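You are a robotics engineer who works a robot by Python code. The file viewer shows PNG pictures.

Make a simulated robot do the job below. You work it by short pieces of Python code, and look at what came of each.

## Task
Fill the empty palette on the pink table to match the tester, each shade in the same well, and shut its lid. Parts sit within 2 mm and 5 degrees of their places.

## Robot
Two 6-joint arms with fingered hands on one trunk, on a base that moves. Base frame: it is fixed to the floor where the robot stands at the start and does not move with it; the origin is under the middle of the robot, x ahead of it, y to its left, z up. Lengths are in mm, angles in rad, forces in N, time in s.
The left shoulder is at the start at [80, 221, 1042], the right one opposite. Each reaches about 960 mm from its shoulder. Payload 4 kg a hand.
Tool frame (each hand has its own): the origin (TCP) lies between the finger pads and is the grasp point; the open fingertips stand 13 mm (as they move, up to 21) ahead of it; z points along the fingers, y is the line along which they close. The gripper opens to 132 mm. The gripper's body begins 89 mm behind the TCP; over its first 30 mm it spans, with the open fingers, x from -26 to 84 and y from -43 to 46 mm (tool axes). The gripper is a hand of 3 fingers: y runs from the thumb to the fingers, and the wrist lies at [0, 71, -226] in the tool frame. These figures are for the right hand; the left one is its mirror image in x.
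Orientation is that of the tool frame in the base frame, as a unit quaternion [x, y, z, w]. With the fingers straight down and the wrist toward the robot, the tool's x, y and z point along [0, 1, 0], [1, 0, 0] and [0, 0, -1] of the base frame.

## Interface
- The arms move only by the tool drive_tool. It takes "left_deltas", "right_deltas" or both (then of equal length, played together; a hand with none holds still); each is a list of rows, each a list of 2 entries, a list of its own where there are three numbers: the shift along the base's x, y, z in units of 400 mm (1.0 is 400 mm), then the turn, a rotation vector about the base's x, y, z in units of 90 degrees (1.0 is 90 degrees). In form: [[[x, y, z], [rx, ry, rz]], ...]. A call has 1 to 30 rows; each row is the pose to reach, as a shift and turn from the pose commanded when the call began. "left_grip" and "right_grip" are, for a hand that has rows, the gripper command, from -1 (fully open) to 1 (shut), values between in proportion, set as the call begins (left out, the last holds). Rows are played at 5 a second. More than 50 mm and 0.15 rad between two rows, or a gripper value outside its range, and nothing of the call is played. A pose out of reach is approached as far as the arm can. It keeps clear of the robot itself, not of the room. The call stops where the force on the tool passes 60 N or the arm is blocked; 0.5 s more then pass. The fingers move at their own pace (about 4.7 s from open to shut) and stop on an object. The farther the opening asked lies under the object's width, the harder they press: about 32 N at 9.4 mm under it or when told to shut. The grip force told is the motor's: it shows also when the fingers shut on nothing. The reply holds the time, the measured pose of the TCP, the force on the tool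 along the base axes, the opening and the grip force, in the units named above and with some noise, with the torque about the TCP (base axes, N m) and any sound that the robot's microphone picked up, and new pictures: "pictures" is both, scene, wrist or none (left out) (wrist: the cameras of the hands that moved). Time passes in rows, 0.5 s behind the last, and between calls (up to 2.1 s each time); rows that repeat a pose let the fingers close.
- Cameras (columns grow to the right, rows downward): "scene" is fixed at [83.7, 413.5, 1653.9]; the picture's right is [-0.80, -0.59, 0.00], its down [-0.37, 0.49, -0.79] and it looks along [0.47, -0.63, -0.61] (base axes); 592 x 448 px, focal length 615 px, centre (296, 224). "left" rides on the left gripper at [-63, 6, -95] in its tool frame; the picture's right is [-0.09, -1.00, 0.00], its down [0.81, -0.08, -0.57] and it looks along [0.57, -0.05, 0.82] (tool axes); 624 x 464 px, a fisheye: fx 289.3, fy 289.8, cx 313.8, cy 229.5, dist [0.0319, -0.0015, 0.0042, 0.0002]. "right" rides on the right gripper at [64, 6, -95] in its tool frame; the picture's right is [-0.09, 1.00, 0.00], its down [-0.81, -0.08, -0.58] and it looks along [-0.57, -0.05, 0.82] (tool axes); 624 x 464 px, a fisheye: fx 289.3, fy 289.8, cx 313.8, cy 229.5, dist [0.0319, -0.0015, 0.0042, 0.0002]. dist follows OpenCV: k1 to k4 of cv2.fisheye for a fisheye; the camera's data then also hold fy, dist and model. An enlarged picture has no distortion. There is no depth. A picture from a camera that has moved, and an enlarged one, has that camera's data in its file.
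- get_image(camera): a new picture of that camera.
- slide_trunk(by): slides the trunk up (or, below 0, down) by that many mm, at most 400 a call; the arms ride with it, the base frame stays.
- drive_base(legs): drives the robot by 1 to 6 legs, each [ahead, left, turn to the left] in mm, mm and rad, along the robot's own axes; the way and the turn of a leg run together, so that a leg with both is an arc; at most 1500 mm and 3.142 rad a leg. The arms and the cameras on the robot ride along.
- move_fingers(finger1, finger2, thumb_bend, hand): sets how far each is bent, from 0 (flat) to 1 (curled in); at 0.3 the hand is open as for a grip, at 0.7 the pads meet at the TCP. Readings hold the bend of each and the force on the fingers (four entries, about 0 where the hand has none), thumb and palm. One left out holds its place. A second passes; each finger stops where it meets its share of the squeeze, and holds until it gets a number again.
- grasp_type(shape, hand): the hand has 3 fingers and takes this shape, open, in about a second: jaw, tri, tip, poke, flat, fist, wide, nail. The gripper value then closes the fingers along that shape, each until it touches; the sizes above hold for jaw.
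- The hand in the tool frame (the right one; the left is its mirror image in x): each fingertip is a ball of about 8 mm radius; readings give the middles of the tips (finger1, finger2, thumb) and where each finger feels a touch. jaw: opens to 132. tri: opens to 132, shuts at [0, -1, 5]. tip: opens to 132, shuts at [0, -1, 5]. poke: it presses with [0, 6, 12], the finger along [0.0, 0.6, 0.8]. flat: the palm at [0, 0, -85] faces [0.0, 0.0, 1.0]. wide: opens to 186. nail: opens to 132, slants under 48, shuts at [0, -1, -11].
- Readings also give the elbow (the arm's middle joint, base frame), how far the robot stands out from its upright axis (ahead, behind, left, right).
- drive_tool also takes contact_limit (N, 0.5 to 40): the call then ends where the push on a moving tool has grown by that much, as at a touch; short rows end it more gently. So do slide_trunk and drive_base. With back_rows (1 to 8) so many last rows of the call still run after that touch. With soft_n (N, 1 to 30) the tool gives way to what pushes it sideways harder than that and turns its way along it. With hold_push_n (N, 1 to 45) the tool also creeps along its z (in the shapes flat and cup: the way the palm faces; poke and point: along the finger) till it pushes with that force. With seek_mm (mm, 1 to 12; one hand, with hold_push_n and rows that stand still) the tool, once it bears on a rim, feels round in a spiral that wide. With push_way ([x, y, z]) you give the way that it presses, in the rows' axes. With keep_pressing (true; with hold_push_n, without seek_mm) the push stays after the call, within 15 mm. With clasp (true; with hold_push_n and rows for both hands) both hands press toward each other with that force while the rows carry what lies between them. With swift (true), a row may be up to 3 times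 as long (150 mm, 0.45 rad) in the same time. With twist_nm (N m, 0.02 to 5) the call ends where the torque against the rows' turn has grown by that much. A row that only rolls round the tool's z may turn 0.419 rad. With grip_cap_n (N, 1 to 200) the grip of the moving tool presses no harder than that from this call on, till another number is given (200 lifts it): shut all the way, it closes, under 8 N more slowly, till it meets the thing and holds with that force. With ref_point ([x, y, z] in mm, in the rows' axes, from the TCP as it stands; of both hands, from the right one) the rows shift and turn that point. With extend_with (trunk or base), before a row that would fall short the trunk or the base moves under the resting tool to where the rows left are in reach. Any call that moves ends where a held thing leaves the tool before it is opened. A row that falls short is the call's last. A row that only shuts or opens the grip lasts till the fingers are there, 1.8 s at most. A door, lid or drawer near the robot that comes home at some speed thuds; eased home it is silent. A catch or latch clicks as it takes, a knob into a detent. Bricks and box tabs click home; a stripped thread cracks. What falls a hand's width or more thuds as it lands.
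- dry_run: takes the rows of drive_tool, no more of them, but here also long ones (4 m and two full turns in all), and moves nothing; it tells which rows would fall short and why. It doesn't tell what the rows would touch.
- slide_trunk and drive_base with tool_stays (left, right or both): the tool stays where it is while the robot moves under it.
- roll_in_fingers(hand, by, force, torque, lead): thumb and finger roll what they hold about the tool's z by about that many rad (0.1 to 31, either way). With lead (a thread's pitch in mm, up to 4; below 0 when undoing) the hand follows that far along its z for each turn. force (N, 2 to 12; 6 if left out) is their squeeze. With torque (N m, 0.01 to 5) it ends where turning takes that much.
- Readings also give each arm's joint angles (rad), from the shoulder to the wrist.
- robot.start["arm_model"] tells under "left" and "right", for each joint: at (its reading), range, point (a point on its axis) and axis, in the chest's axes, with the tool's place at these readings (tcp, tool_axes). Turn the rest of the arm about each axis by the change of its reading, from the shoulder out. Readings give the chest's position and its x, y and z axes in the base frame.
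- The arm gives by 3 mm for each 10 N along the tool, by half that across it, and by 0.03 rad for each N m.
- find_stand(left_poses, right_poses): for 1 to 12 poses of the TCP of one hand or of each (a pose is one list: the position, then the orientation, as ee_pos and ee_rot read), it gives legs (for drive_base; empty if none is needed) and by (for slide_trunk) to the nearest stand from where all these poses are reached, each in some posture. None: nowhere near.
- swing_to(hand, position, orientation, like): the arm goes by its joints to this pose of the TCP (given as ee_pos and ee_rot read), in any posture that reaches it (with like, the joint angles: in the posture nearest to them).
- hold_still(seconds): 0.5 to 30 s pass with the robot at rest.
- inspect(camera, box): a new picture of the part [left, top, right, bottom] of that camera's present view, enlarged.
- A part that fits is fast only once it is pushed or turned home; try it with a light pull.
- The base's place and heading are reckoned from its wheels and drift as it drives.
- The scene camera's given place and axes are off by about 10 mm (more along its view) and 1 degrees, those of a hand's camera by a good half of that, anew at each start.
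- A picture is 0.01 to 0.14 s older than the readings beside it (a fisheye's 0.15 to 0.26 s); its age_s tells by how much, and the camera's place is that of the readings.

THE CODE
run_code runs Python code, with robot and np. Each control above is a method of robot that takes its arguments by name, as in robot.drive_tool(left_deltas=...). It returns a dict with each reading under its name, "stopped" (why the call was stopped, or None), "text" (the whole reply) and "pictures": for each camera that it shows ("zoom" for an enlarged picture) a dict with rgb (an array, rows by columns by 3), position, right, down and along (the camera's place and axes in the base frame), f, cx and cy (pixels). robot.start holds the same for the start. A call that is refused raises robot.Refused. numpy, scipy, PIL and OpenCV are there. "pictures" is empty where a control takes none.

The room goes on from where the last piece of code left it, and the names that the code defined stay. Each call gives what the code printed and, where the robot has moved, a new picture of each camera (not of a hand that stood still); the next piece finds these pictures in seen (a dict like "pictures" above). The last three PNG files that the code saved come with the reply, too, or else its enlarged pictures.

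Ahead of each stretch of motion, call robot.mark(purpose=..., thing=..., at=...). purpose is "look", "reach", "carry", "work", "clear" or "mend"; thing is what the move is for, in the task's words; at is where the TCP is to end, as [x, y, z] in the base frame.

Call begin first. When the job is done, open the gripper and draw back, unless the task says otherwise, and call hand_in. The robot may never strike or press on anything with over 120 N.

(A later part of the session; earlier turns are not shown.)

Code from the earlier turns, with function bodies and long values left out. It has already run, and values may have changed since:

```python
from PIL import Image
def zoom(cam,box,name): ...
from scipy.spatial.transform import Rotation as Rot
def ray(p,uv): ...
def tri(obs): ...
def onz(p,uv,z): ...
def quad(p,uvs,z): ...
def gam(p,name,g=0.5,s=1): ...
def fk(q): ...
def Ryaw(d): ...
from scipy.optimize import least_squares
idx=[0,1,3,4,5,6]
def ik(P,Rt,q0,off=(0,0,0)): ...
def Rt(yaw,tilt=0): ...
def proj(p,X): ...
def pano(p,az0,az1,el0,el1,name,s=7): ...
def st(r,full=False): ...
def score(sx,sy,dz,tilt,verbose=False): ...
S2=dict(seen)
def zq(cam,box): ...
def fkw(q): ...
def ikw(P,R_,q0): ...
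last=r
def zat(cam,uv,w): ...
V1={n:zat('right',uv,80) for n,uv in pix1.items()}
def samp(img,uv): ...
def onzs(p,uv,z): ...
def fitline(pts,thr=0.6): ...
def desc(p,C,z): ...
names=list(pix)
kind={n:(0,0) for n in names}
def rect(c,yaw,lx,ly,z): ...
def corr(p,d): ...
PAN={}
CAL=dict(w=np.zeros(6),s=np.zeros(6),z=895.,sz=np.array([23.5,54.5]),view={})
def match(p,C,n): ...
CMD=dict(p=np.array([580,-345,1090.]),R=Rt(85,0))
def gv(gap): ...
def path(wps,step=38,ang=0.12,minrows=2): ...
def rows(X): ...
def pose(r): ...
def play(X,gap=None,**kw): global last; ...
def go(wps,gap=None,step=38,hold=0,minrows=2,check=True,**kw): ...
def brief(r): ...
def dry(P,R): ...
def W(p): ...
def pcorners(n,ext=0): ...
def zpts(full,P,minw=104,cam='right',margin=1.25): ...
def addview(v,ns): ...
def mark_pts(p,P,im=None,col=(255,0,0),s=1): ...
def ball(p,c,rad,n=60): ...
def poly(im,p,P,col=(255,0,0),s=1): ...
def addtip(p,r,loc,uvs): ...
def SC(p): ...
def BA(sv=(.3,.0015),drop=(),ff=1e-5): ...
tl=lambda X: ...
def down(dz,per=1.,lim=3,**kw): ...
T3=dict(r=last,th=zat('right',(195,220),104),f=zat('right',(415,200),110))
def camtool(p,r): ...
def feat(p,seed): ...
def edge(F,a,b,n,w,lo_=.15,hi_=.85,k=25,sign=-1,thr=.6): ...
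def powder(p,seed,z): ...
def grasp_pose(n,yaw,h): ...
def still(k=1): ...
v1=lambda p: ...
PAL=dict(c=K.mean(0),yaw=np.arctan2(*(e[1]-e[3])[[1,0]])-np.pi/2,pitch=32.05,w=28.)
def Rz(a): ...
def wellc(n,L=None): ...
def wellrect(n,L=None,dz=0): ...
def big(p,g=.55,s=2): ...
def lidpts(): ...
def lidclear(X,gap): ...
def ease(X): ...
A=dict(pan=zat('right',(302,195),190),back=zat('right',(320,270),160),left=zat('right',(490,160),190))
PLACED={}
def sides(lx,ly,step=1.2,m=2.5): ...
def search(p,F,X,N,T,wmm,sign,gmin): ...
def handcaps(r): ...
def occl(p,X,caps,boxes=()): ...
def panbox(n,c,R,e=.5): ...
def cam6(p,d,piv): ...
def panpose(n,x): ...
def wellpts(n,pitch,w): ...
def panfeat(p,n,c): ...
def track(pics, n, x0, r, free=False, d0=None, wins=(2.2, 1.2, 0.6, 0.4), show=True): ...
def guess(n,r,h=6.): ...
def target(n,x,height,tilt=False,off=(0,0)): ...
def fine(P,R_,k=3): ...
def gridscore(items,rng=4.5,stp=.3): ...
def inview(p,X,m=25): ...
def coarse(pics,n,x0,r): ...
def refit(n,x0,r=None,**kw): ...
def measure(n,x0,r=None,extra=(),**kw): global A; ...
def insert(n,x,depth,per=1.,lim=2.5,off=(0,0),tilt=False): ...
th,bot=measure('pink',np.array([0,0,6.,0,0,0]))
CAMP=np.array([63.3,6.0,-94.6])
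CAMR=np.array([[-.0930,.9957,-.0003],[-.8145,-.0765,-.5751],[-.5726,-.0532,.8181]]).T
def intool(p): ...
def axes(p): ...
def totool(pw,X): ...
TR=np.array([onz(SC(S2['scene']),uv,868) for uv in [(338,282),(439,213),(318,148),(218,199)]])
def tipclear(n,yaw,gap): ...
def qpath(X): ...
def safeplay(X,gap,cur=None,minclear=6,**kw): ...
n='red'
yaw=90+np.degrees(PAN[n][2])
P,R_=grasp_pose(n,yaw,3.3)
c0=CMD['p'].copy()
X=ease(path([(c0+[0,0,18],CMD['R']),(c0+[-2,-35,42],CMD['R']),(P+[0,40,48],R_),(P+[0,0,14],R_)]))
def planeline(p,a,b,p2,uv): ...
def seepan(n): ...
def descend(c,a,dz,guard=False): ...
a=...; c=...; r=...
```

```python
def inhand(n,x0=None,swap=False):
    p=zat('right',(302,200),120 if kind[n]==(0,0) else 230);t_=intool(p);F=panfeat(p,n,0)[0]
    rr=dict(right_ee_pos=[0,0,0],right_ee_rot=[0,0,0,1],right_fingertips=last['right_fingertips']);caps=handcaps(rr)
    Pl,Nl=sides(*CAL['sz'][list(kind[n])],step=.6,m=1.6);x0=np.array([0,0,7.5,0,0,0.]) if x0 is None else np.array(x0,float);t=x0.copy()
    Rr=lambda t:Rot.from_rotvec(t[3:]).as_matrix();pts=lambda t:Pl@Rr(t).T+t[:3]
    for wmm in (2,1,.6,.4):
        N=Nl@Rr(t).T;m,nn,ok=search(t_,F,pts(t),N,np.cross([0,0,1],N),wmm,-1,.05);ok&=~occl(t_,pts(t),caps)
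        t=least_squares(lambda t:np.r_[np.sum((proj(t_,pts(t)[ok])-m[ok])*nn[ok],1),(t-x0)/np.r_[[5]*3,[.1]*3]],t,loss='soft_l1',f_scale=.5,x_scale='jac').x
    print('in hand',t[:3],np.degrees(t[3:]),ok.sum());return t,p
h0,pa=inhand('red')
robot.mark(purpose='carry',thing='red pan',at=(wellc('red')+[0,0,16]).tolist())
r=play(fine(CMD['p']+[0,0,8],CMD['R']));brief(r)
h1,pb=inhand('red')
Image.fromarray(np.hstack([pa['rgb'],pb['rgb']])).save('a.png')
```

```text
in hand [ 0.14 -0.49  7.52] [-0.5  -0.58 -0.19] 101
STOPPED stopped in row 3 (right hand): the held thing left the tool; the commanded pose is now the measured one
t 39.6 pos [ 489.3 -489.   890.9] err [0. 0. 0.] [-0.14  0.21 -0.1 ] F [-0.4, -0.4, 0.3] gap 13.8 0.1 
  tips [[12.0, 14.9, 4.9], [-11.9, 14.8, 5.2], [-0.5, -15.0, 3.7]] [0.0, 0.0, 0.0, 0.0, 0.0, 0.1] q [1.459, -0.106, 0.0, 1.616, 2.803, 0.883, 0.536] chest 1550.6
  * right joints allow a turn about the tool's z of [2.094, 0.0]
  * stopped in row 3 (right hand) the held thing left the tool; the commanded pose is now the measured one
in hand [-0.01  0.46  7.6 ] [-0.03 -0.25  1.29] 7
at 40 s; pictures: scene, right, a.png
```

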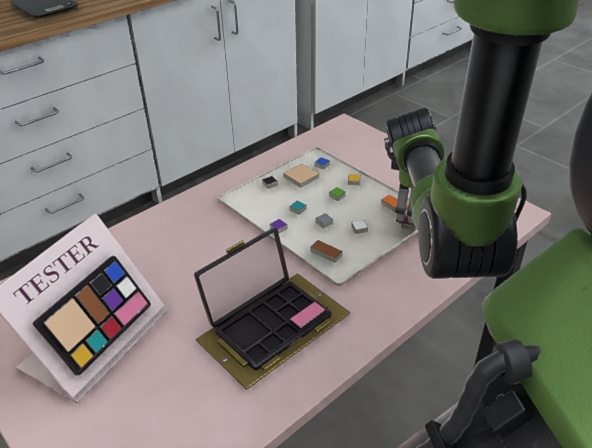

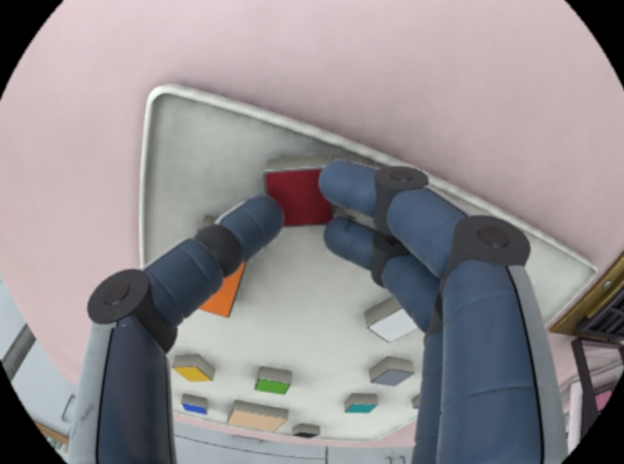

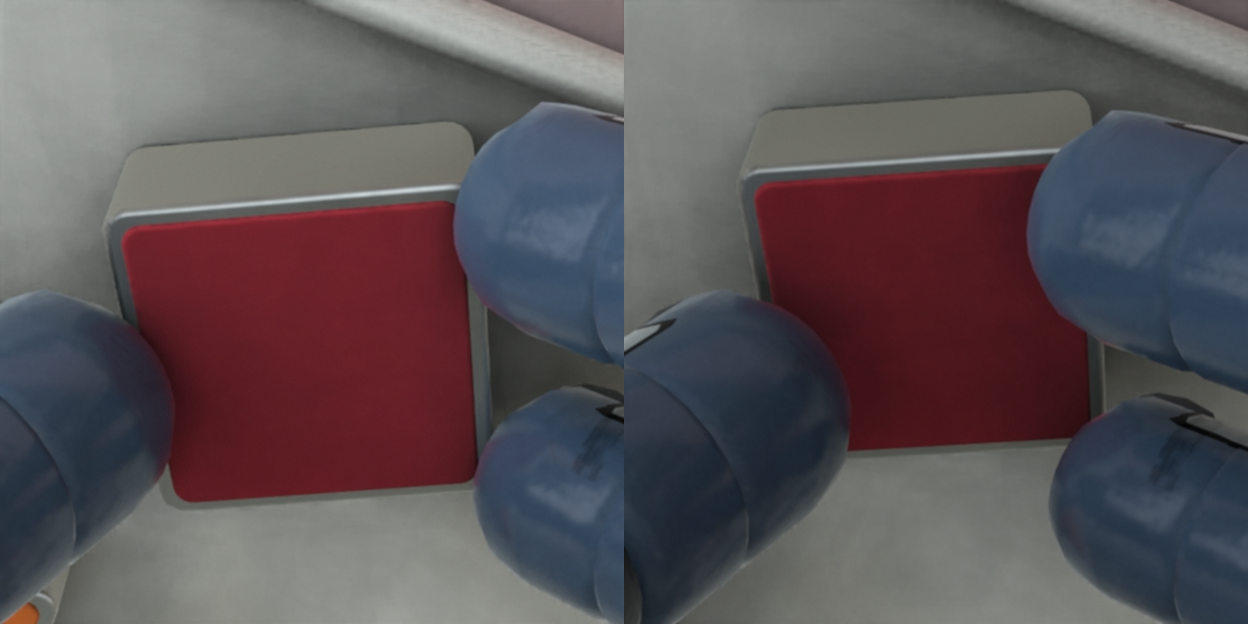

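```python
p=zat('right',(345,165),130);pw=W(p)
c,a=seepan('red')
im=big(p,.8,2)
cen=np.r_[PAN['red'][:2],0];Rr_=Rt(yaw)
for x in (10,15,20,25,30):
    poly(im,pw,np.array([cen+Rr_@[x,y,0]+[0,0,870] for y in (-10,40)]),(255,0,0),2)
for y in (0,10,20,30):
    poly(im,pw,np.array([cen+Rr_@[x,y,0]+[0,0,870] for x in (10,30)]),(0,255,0),2)
poly(im,pw,pcorners('red'),(255,255,0),2)
Image.fromarray(im).save('a.png')
tp,tR=pose(last);tips=np.array(last['right_fingertips'])@tR.T+tp
Image.fromarray(big(zpts(S2['scene'],tips,60,'scene'),.8)).save('b.png')
```

```text
red seen at [0.23 0.08] -0.87 -0.33 N 52 / 108 in tool [ 0.55 -0.82 14.02] 1.13
at 40 s; pictures: pan.png, a.png, b.png
```

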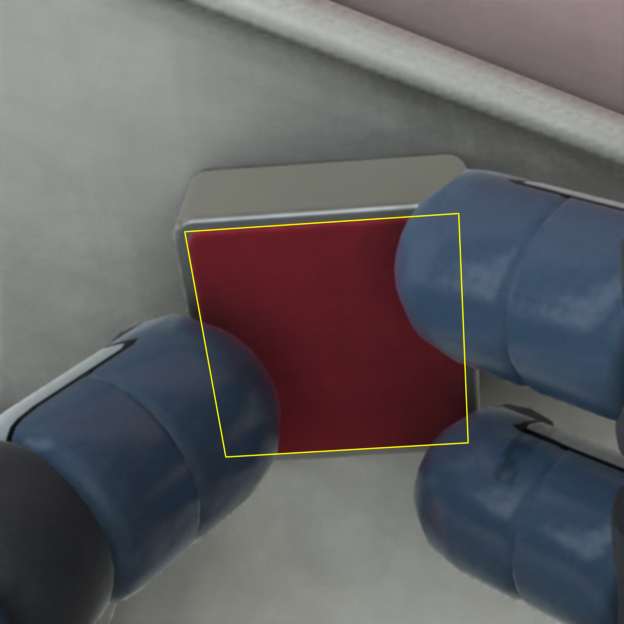

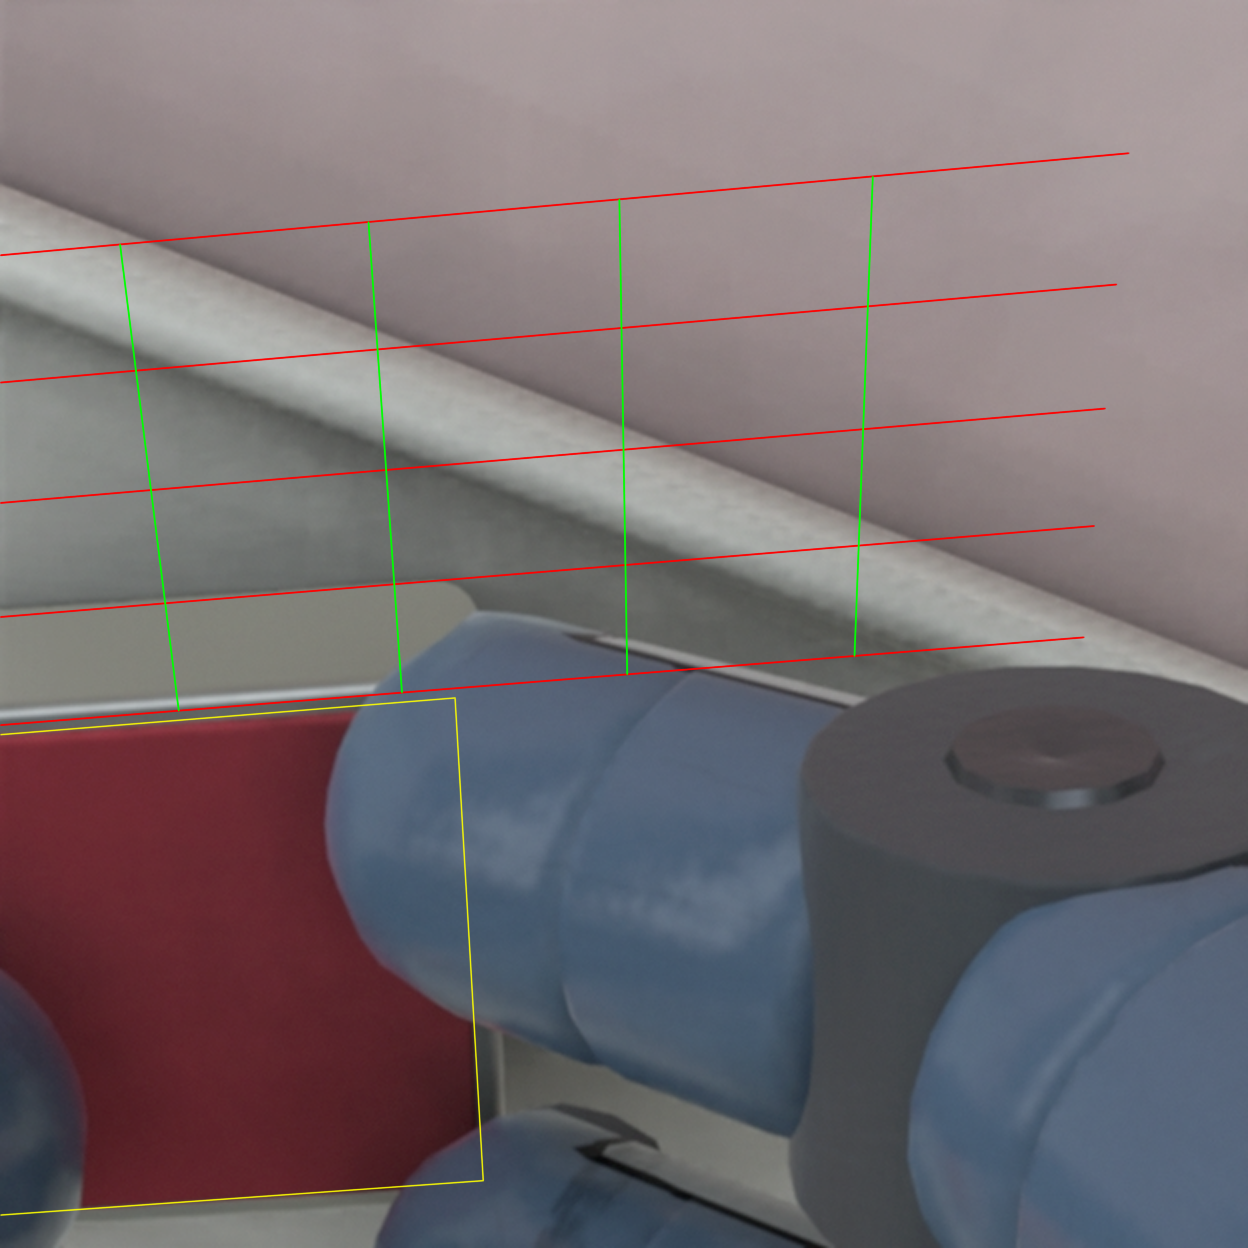

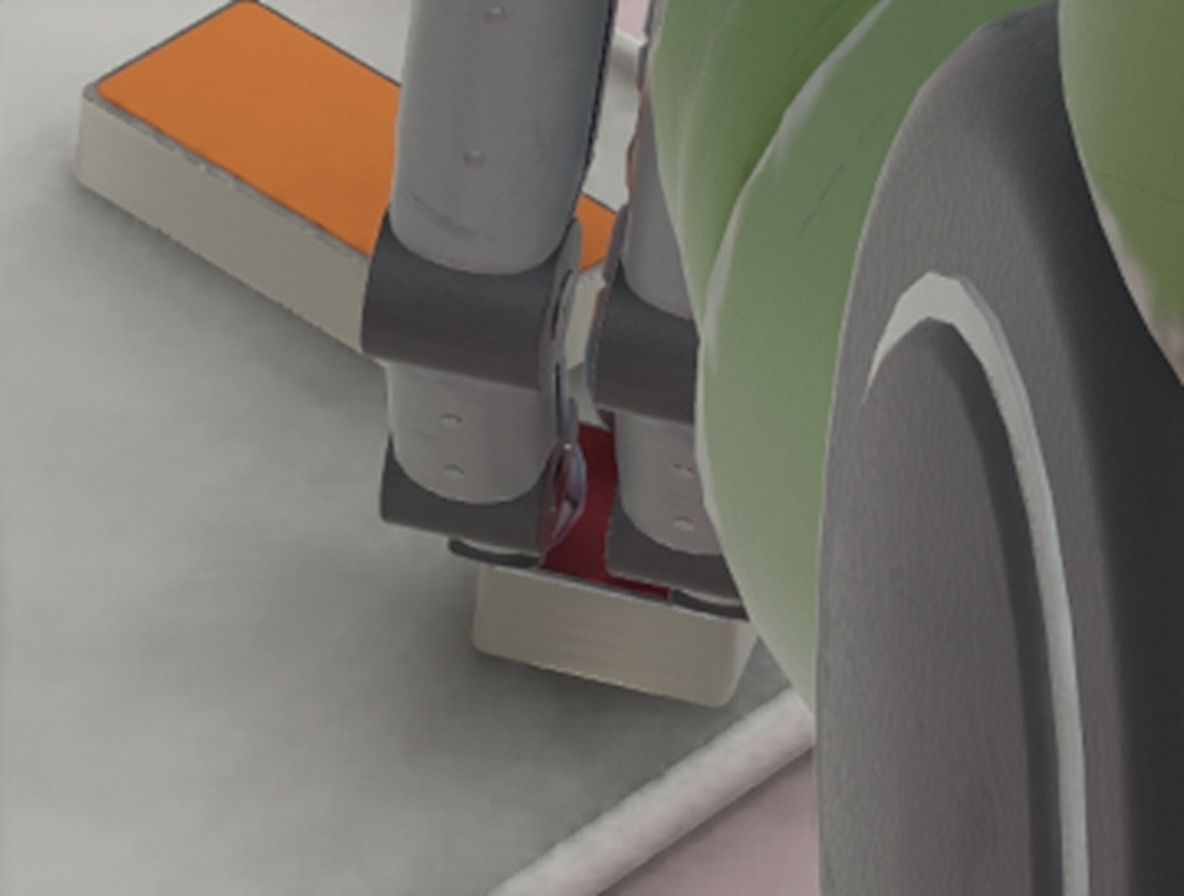

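```python
def Rg(yaw,roll): return Ryaw(yaw)@Rot.from_euler('x',-roll,degrees=True).as_matrix()
def gtcp(cw,yaw,roll,hf,width=26.4):
    R_=Rg(yaw,roll);y=width/2+6.1
    return cw+Ryaw(yaw)[:,1]*y+[0,0,hf]-R_@[0,y,5.1],R_
PAN['red']+=[.3,.05,np.radians(-.9)]
yaw=90+np.degrees(PAN['red'][2]);P,R_=gtcp(np.r_[PAN['red'][:2],CAL['z']],yaw,6,1.6)
robot.mark(purpose='mend',thing='red pan',at=P.tolist())
X=fine(P+[0,0,10.5],R_,4);print(qpath(X)[-1])
r=safeplay(X,33)
c,a=seepan('red')
def descend(n,c,a,roll,hf,guard=False,width=26.4):
    u=CMD['R']@Rz(a)[:,0];yaw=np.degrees(np.arctan2(u[1],u[0]))-90
    P,R_=gtcp(CMD['p']+CMD['R']@c,yaw,roll,hf,width)
    f=np.array([.55,.85,.97,1.] if not guard else [.33,.62,.8,.9,.96,1])[:,None];g=np.minimum(1,f*(3 if guard else 1.8))
    X=np.c_[CMD['p']+g*(P-CMD['p']),g*Rot.from_matrix(R_@CMD['R'].T).as_rotvec()];X[:,2]=CMD['p'][2]+f[:,0]*(P[2]-CMD['p'][2])
    print('shift',P-CMD['p'])
    r=play(X,**(dict(contact_limit=2.5) if guard else {}));brief(r);return r
r=descend('red',c,a,6,1.3,True)
c,a=seepan('red')
```

```text
[ 1.48 -0.05  1.58  2.86  0.99  0.5   5.3 ]
rows 4 lid clearance 209.6 every row is in reach
t 41.2 pos [ 489.4 -490.5  891.9] err [ 0.42 -0.32  0.5 ] [-0.38  0.27 -0.19] F [0.4, 0.3, -0.2] gap 32.9 0.1 
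  tips [[12.0, 24.1, 4.8], [-12.6, 23.3, 4.2], [0.1, -27.0, 3.5]] [0.0, 0.0, 0.0, 0.0, 0.1, 0.0] q [1.482, -0.049, 0.0, 1.576, 2.868, 0.99, 0.494] chest 1550.6
  * right joints allow a turn about the tool's z of [1.92, 0.0]
red seen at [ 0.6  -1.68] -0.01 2.31 N 108 / 108 in tool [ 0.32 -1.98 13.87] -0.14
shift [-0.08 -0.99 -9.65]
t 42.6 pos [ 488.7 -492.9  881.2] err [-0.2  -1.72 -0.55] [-0.38  0.27 -0.32] F [0.1, 0.7, -0.4] gap 32.9 0.0 
  tips [[12.0, 24.1, 4.8], [-12.6, 23.3, 4.2], [0.1, -27.0, 3.5]] [0.3, 0.0, 0.0, 0.0, 0.0, 0.0] q [1.482, -0.042, 0.0, 1.543, 2.862, 0.962, 0.501] chest 1550.6
  * right joints allow a turn about the tool's z of [1.92, 0.0]
red seen at [ 0.19 -0.67] 0.08 -0.94 N 108 / 108 in tool [0.23 0.06 5.95] -0.32
at 43 s; pictures: scene, right, pan.png
```

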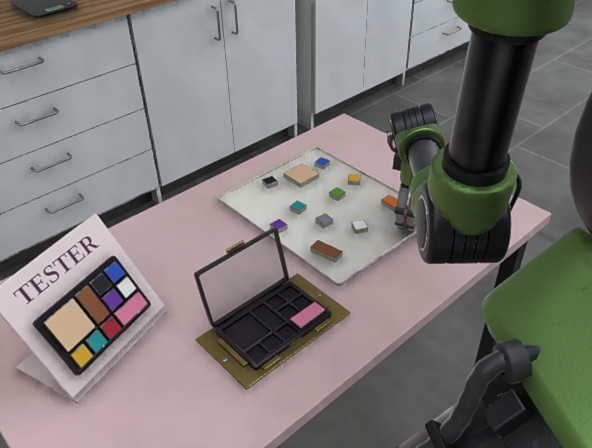

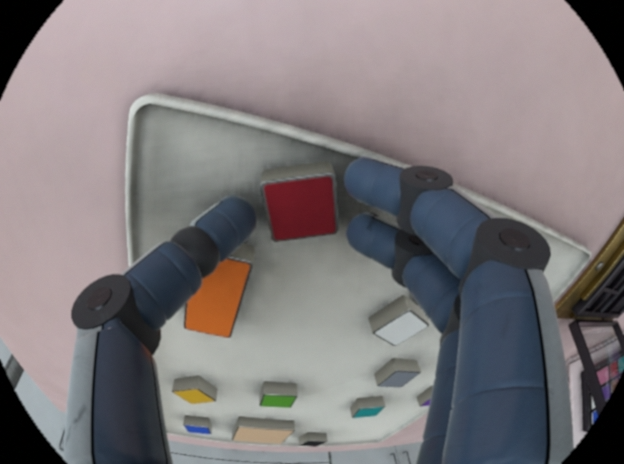

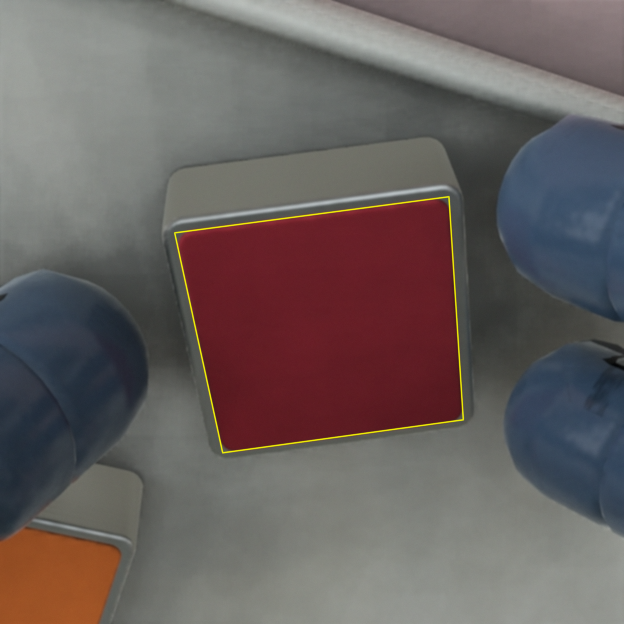

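```python
X=still(1);X[0,2]-=.9
r=play(X,gap=0,grip_cap_n=4.5)
if r['right_gripper_force']<3.5: r=play(still(1),gap=0)
brief(r)
h0,pa=inhand('red',[0,0,5.5,.1,0,0])
robot.mark(purpose='carry',thing='red pan',at=(wellc('red')+[0,0,16]).tolist())
r=play(fine(CMD['p']+[0,0,9],CMD['R']));brief(r)
h1,pb=inhand('red',h0)
Image.fromarray(np.hstack([pa['rgb'],pb['rgb']])).save('a.png')
```

```text
t 43.9 pos [ 489.6 -490.6  882.9] err [0.7  0.58 2.05] [-0.26  0.28 -0.32] F [-0.3, 0.7, 3.7] gap 21.7 5.0 
  tips [[11.7, 20.6, 4.2], [-12.1, 20.0, 6.6], [0.0, -18.0, 4.3]] [4.2, 2.9, 0.1, 0.0, 4.8, 0.0] q [1.482, -0.042, 0.0, 1.543, 2.862, 0.963, 0.501] chest 1550.6
  * right_touch [[13.7, 17.9, 11.8], [-11.3, 13.7, 7.7], [-0.1, -13.1, 4.9]]
  * right joints allow a turn about the tool's z of [1.92, 0.0]
in hand [0.14 0.51 5.53] [ 6.94 -0.79  1.08] 99
t 44.9 pos [ 488.4 -491.3  889.5] err [-0.5  -0.12 -0.35] [-0.38  0.27 -0.32] F [0.7, 0.2, 0.2] gap 19.2 4.4 
  tips [[11.6, 18.2, 4.7], [-12.1, 17.5, 5.3], [0.3, -17.4, 3.9]] [1.4, 2.1, 0.0, 0.0, 3.0, 0.0] q [1.482, -0.047, 0.0, 1.571, 2.868, 0.984, 0.494] chest 1550.6
  * right_touch [[12.9, 15.6, 12.5], [-9.0, 16.6, 13.3], [-0.2, -9.2, 6.7]]
  * right joints allow a turn about the tool's z of [1.92, 0.0]
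in hand [-0.05  3.24  7.88] [18.9  -1.13  0.97] 89
at 45 s; pictures: scene, right, a.png
```

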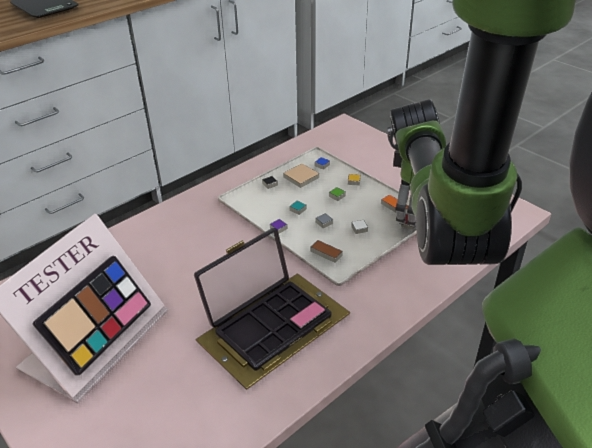

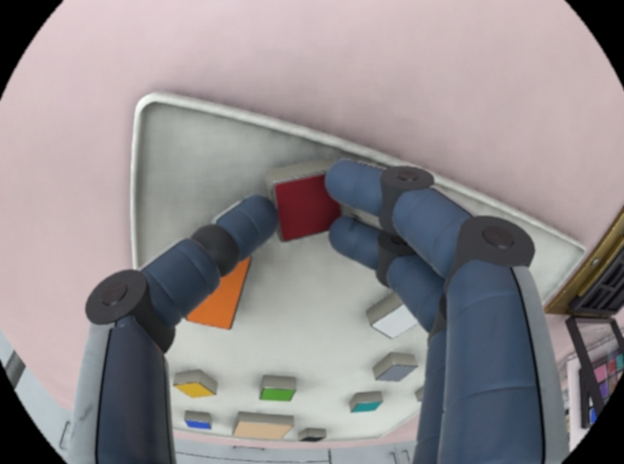

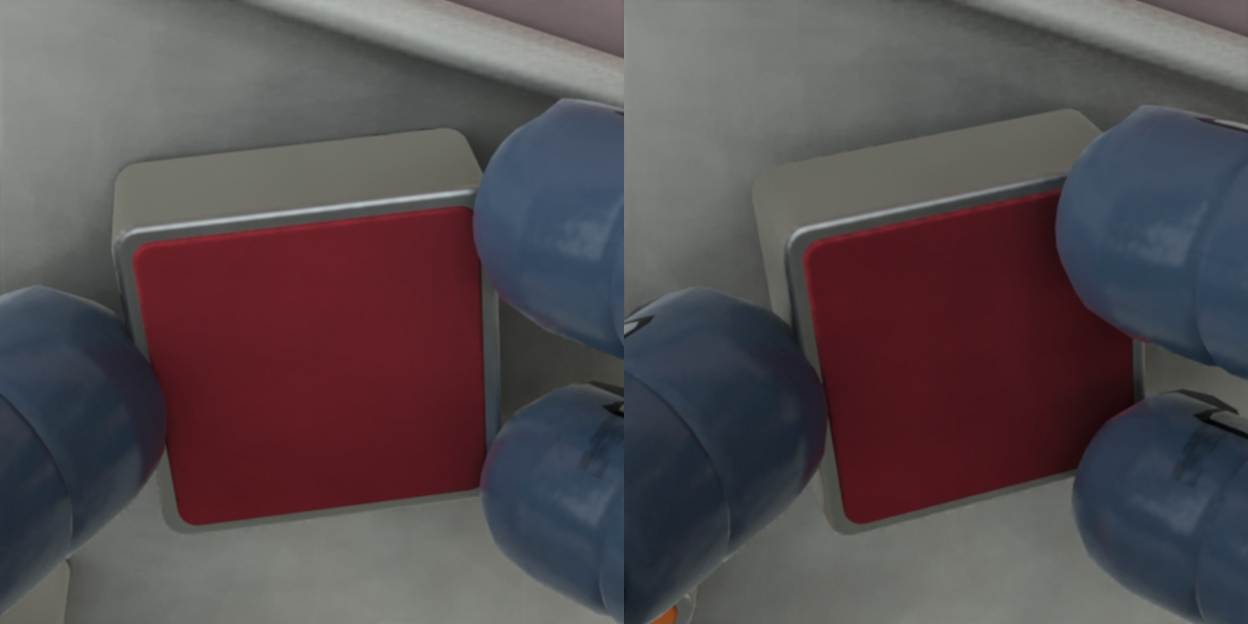

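```python
R_=Rg(84,6);P=CMD['p']+[2.5,0,-3.5]
robot.mark(purpose='mend',thing='red pan',at=P.tolist())
r=safeplay(ease(path([(P,R_)])),None)
h1,pb=inhand('red',h1)
r=play(still(1),gap=36);brief(r)
full=robot.get_image(camera='right')['pictures']['right'];p=zat('right',(302,195),150);pw=W(p)
cc,l,an=desc(pw,powder(pw,(312,330),CAL['z']),CAL['z']);print(cc,l,an)
PAN['red']=np.r_[cc[:2],np.radians(an.mean())]
c,a=seepan('red');print(tipclear('red',90+an.mean(),36))
```

```text
rows 7 lid clearance 215.3 every row is in reach
t 46.6 pos [ 490.8 -492.6  885.7] err [-0.6  -1.42 -0.65] [-0.13  0.22 -0.19] F [-0.1, 0.7, 1.3] gap 19.3 4.9 
  tips [[11.6, 18.2, 4.7], [-12.1, 17.5, 5.3], [0.3, -17.4, 3.9]] [1.5, 2.1, 0.1, 0.1, 3.1, 0.1] q [1.445, -0.014, 0.0, 1.527, 2.679, 1.114, 0.915] chest 1550.6
  * right_touch [[13.0, 16.5, 13.0], [-7.9, 15.9, 13.6], [0.3, -10.1, 6.1]]
  * right joints allow a turn about the tool's z of [1.571, -0.175]
in hand [0.01 3.29 7.76] [19.3  -0.56  1.04] 92
t 47.8 pos [ 490.8 -492.6  885.3] err [-0.6  -1.42 -1.05] [-0.13  0.22 -0.19] F [-0.1, 0.0, 0.7] gap 35.6 0.1 
  tips [[12.0, 26.4, 5.3], [-12.3, 26.1, 4.9], [-0.2, -26.6, 4.0]] [0.0, 0.0, 0.1, 0.0, 0.0, 0.1] q [1.445, -0.014, 0.0, 1.525, 2.677, 1.114, 0.915] chest 1550.6
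  * left_mean force [-0.11, 0.14, 0.06]
  * right_mean force [-0.32, -0.17, 0.72]
  * right joints allow a turn about the tool's z of [1.571, -0.175]
[ 491.57 -490.03  876.25] [24.87 24.73 24.86 24.8 ] [-7.33 -7.57 -7.49 -7.58]
red seen at [-0.85  0.05] -0.02 1.47 N 108 / 108 in tool [0.43 1.03 9.54] 1.2
[(5.7, 'rim'), (29.7, 'rim'), (20.7, 'rim')]
at 48 s; pictures: scene, right, pan.png
```

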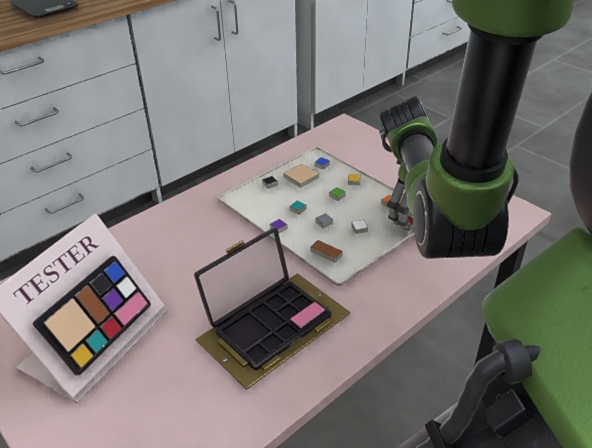

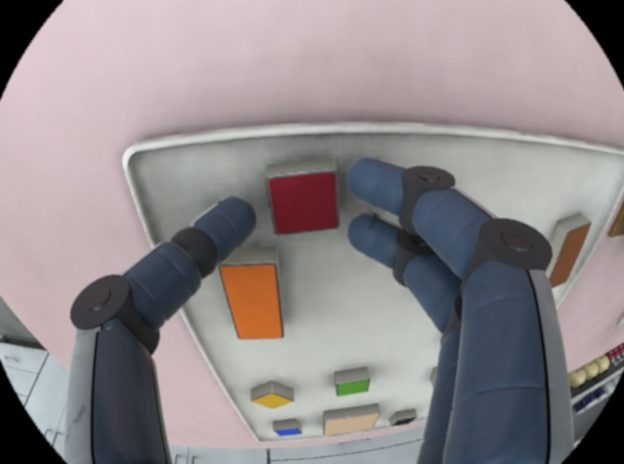

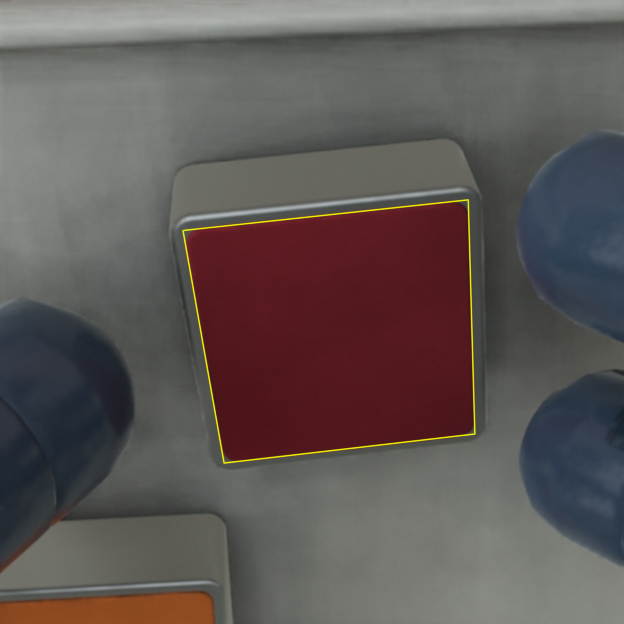

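```python
robot.mark(purpose='mend',thing='red pan',at=[*map(float,PAN['red'][:2]),881.])
r=descend('red',c,a,0,-.7)
def close(cap=5):
    r=play(still(1),gap=0,grip_cap_n=cap)
    if r['right_gripper_force']<cap*.7: r=play(still(1),gap=0)
    brief(r);return r
r=close()
h0,pa=inhand('red',[0,0,4.5,0,0,0])
Image.fromarray(pa['rgb']).save('a.png')
yawFB=180+np.degrees(PAL['yaw']);yawLR=yawFB-90
c0=CMD['p'].copy();P=wellc('red')+[0,0,21]
X=ease(path([(c0+[0,0,22],CMD['R']),(c0+[2,50,45],Rt(yaw-15)),([500,-290,932],Rt(122)),(P+[-3,-45,26],Rt(yawFB-10)),(P+[0,-2,11],Rt(yawFB)),(P,Rt(yawFB))],ang=.135))
print(qpath(X),lidclear(X,26))
```

```text
shift [-0.21  2.06 -4.98]
t 49.3 pos [ 490.7 -490.4  880.3] err [-0.49 -1.28 -1.07] [-0.    0.   -0.14] F [-0.6, -0.6, -0.9] gap 35.9 0.0 
  tips [[12.0, 26.4, 5.3], [-12.3, 26.1, 4.9], [-0.2, -26.6, 4.0]] [0.0, 0.1, 0.0, 0.1, 0.1, 0.1] q [1.391, -0.056, 0.0, 1.538, 2.548, 1.068, 1.047] chest 1550.6
  * right joints allow a turn about the tool's z of [1.745, -0.349]
t 50.5 pos [ 490.2 -490.   879.9] err [-0.99 -0.88 -1.47] [-0.    0.   -0.14] F [-0.4, -0.1, 0.5] gap 24.1 5.2 
  tips [[11.3, 20.1, 5.0], [-11.8, 20.3, 4.6], [-0.1, -21.0, 3.9]] [2.2, 2.2, 0.0, 0.0, 4.3, 0.1] q [1.391, -0.058, 0.0, 1.539, 2.548, 1.066, 1.049] chest 1550.6
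  * left_mean force [-0.01, -0.05, -0.03]
  * right_mean force [-0.19, -0.06, -0.24]
  * right_touch [[11.2, 12.8, 5.2], [-12.2, 12.7, 4.8], [-0.3, -13.4, 5.0]]
  * right joints allow a turn about the tool's z of [1.745, -0.349]
in hand [-0.51 -1.11  4.56] [-0.83 -0.41  0.15] 126
[[ 1.39 -0.06  1.59  2.56  1.1   1.02  0.  ]
 [ 1.36 -0.11  1.7   2.58  1.15  0.98  0.  ]
 [ 1.29 -0.18  1.8   2.59  1.17  0.95  0.  ]
 [ 1.21 -0.26  1.87  2.61  1.14  0.91  0.  ]
 [ 1.13 -0.33  1.93  2.63  1.11  0.87  0.  ]
 [ 1.04 -0.38  1.97  2.65  1.08  0.84  0.  ]
 [ 0.95 -0.43  2.01  2.66  1.05  0.81  0.  ]
 [ 0.85 -0.47  2.03  2.67  1.02  0.78  0.  ]
 [ 0.75 -0.5   2.04  2.69  0.99  0.75  0.  ]
 [ 0.66 -0.52  2.05  2.71  0.96  0.71  0.  ]
 [ 0.56 -0.53  2.05  2.73  0.93  0.68  0.  ]
 [ 0.46 -0.54  2.04  2.74  0.91  0.65  0.  ]
 [ 0.34 -0.53  2.02  2.75  0.89  0.64  0.  ]
 [ 0.26 -0.51  1.98  2.74  0.87  0.65  0.  ]
 [ 0.25 -0.5   1.95  2.73  0.85  0.67  0.  ]
 [ 0.25 -0.5   1.94  2.72  0.85  0.68  0.  ]
 [ 0.25 -0.5   1.94  2.72  0.85  0.68  0.  ]] 33.65943039677742
at 51 s; pictures: scene, right, a.png
```

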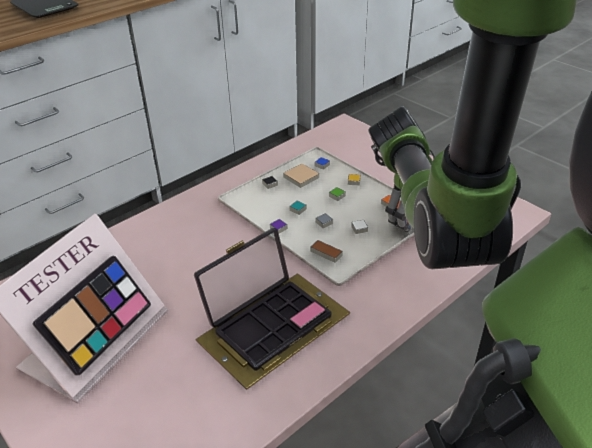

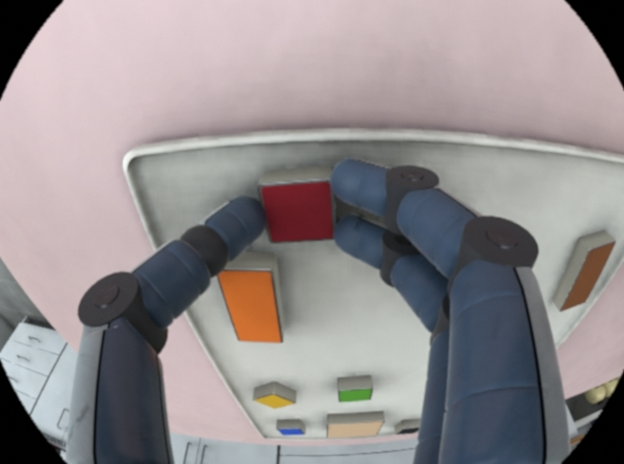

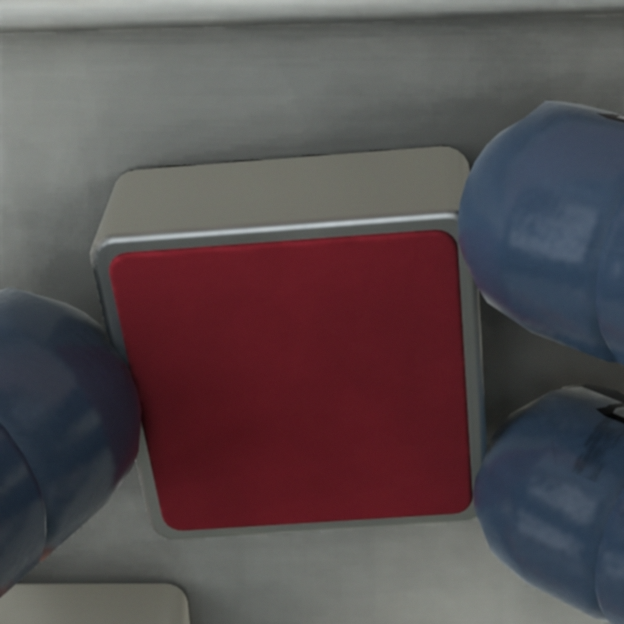

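```python
def over(n,h,yaw,height=4.,bias=(0,0)):
    R_=Rt(yaw)@Rz(-h[5]);return wellc(n)+Rz(PAL['yaw'])@np.r_[bias,height+12]-R_@h[:3],R_
P,R_=over('red',h0,yawFB,4,(.6,-.6))
X=ease(path([(c0+[0,0,22],CMD['R']),(c0+[2,50,45],Rt(92)),([500,-290,932],Rt(128)),(P+[-3,-45,28],Rt(yawFB-10)),(P+[0,-2,12],R_),(P,R_)],ang=.135))
robot.mark(purpose='carry',thing='red pan',at=(P-[0,0,6]).tolist())
r=safeplay(X,None)
h1,pb=inhand('red',h0)
th,bot=measure('red',np.array([0,0,16.,0,0,0]))
```

```text
rows 17 lid clearance 34.6 right hand would fall short: row 8, 9, 10, 11, 12, 13, 14, 15, 16, 17 (row 8: the arm would meet the robot's body; short by 9.0 mm and 0.035 rad; another posture of the arm reaches the last pose; with extend_with the robot looks for a place from which the rows are in reach)
[[ 1.39 -0.06  1.59  2.56  1.1   1.02  0.  ]
 [ 1.37 -0.1   1.69  2.59  1.14  0.96  0.  ]
 [ 1.3  -0.18  1.8   2.62  1.14  0.9   0.  ]
 [ 1.24 -0.26  1.87  2.64  1.1   0.84  0.  ]
 [ 1.17 -0.32  1.92  2.67  1.07  0.78  0.  ]
 [ 1.1  -0.37  1.96  2.7   1.03  0.73  0.  ]
 [ 1.02 -0.42  2.    2.73  1.    0.68  0.  ]
 [ 0.93 -0.46  2.02  2.74  0.97  0.65  0.  ]
 [ 0.82 -0.5   2.04  2.75  0.95  0.64  0.  ]
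 [ 0.7  -0.52  2.05  2.75  0.93  0.63  0.  ]
 [ 0.58 -0.54  2.05  2.75  0.92  0.63  0.  ]
 [ 0.45 -0.54  2.05  2.75  0.91  0.63  0.  ]
 [ 0.33 -0.53  2.02  2.75  0.89  0.63  0.  ]
 [ 0.26 -0.51  1.98  2.75  0.87  0.64  0.  ]
 [ 0.25 -0.5   1.95  2.73  0.85  0.66  0.  ]
 [ 0.25 -0.5   1.94  2.73  0.84  0.67  0.  ]
 [ 0.25 -0.5   1.94  2.73  0.84  0.67  0.  ]]
Traceback (most recent call last):
  File "code48", line 7, in <module>
    r=safeplay(X,None)
  File "code39", line 30, in safeplay
    if lc<minclear or not d.startswith('every row'): print(qpath(X));raise RuntimeError('not played')
                                                                     ^^^^^^^^^^^^^^^^^^^^^^^^^^^^^^^^
RuntimeError: not played
at 51 s; pictures: scene
```

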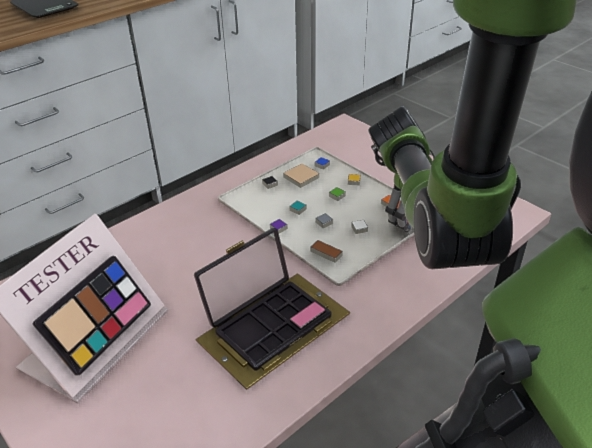

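```python
for y1,y2,x1 in ((100,135,520),(90,115,520),(84,95,520)):
    X=ease(path([(c0+[0,0,22],CMD['R']),(c0+[12,50,45],Rt(84)),([x1,-290,932],Rt(y1)),(P+[3,-60,30],Rt(y2)),(P+[0,-2,13],Rt(yawFB-3)),(P,R_)],ang=.14))
    t=robot.dry_run(right_deltas=rows(X))['text'].split('\n')[0];print(len(X),lidclear(X,26),t);print(qpath(X)[:,:2].T)
```

```text
19 30.123639496448476 right hand would fall short: row 11, 12, 13, 14, 15, 16, 17, 18, 19 (row 11: the arm would meet the robot's body; short by 18.0 mm and 0.122 rad; another posture of the arm reaches the last pose; with extend_with the robot looks for a place from which the rows are in reach)
[[ 1.39  1.35  1.26  1.16  1.06  0.94  0.81  0.69  0.59  0.5   0.43  0.36  0.31  0.27  0.25  0.24  0.25  0.25  0.25]
 [-0.06 -0.09 -0.15 -0.2  -0.25 -0.3  -0.34 -0.38 -0.42 -0.44 -0.47 -0.48 -0.49 -0.5  -0.51 -0.51 -0.5  -0.5  -0.5 ]]
21 36.68054634118296 every row is in reach
[[ 1.39  1.35  1.26  1.17  1.06  0.94  0.81  0.68  0.54  0.42  0.34  0.29  0.26  0.24  0.23  0.23  0.24  0.24  0.25  0.25  0.25]
 [-0.06 -0.09 -0.14 -0.19 -0.24 -0.27 -0.3  -0.34 -0.37 -0.4  -0.42 -0.43 -0.45 -0.47 -0.48 -0.49 -0.5  -0.51 -0.5  -0.5  -0.5 ]]
23 38.29984882709699 every row is in reach
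[[ 1.39  1.35  1.26  1.16  1.05  0.93  0.8   0.67  0.53  0.38  0.29  0.25  0.23  0.21  0.2   0.2   0.2   0.21  0.23  0.25  0.25  0.25  0.25]
 [-0.06 -0.09 -0.14 -0.19 -0.23 -0.26 -0.29 -0.31 -0.33 -0.34 -0.36 -0.38 -0.4  -0.42 -0.44 -0.46 -0.48 -0.49 -0.5  -0.51 -0.5  -0.5  -0.5 ]]
at 51 s; pictures: scene
```

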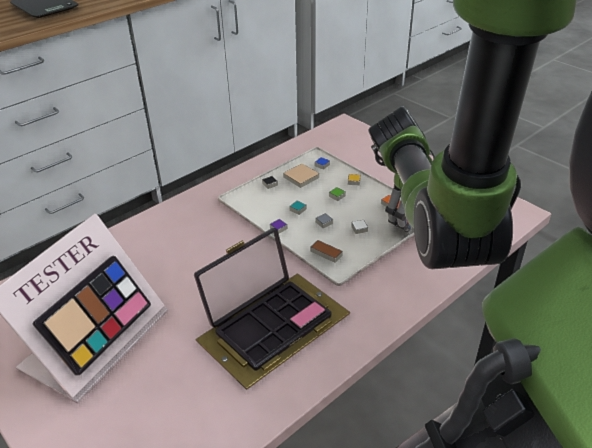

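```python
X=ease(path([(c0+[0,0,22],CMD['R']),(c0+[12,50,45],Rt(84)),([520,-290,932],Rt(90)),(P+[3,-60,30],Rt(115)),(P+[0,-2,13],Rt(yawFB-3)),(P,R_)],ang=.14))
r=safeplay(X,None)
h1,pb=inhand('red',h0)
th,bot=measure('red',np.array([0,0,16.,0,0,0]))
```

```text
rows 21 lid clearance 37.2 every row is in reach
t 55.7 pos [ 509.1 -112.4  895.2] err [ 0.    0.23 -1.06] [-0.65  0.06 -0.15] F [-0.6, 0.2, -0.1] gap 24.4 4.9 
  tips [[11.3, 20.1, 5.0], [-11.8, 20.3, 4.6], [-0.1, -21.0, 3.9]] [2.2, 2.4, 0.0, 0.0, 4.5, 0.0] q [0.237, -0.503, 0.0, 1.939, 2.709, 0.852, 0.689] chest 1551.3
  * right_touch [[12.1, 13.5, 5.2], [-10.7, 13.0, 5.1], [0.1, -13.8, 5.1]]
  * right joints allow a turn about the tool's z of [1.745, 0.0]
in hand [-0.64 -0.54  4.48] [-0.4   0.12  0.14] 122
red cam [-1.27  1.2   0.75] [ 1.44 -1.72  0.73] scene [-0.02 -0.23 -0.68] pitch,w [32.03 27.62] med 0.25 N 889
  pan top(back,left,up) [-1.21  0.65 15.93] deg [-0.79  0.46 -0.08] +- [0.04 0.05 0.09] [0.16 0.31 0.15] bottom [-1.31  0.49  3.93]
at 56 s; pictures: scene, right, track.png
```

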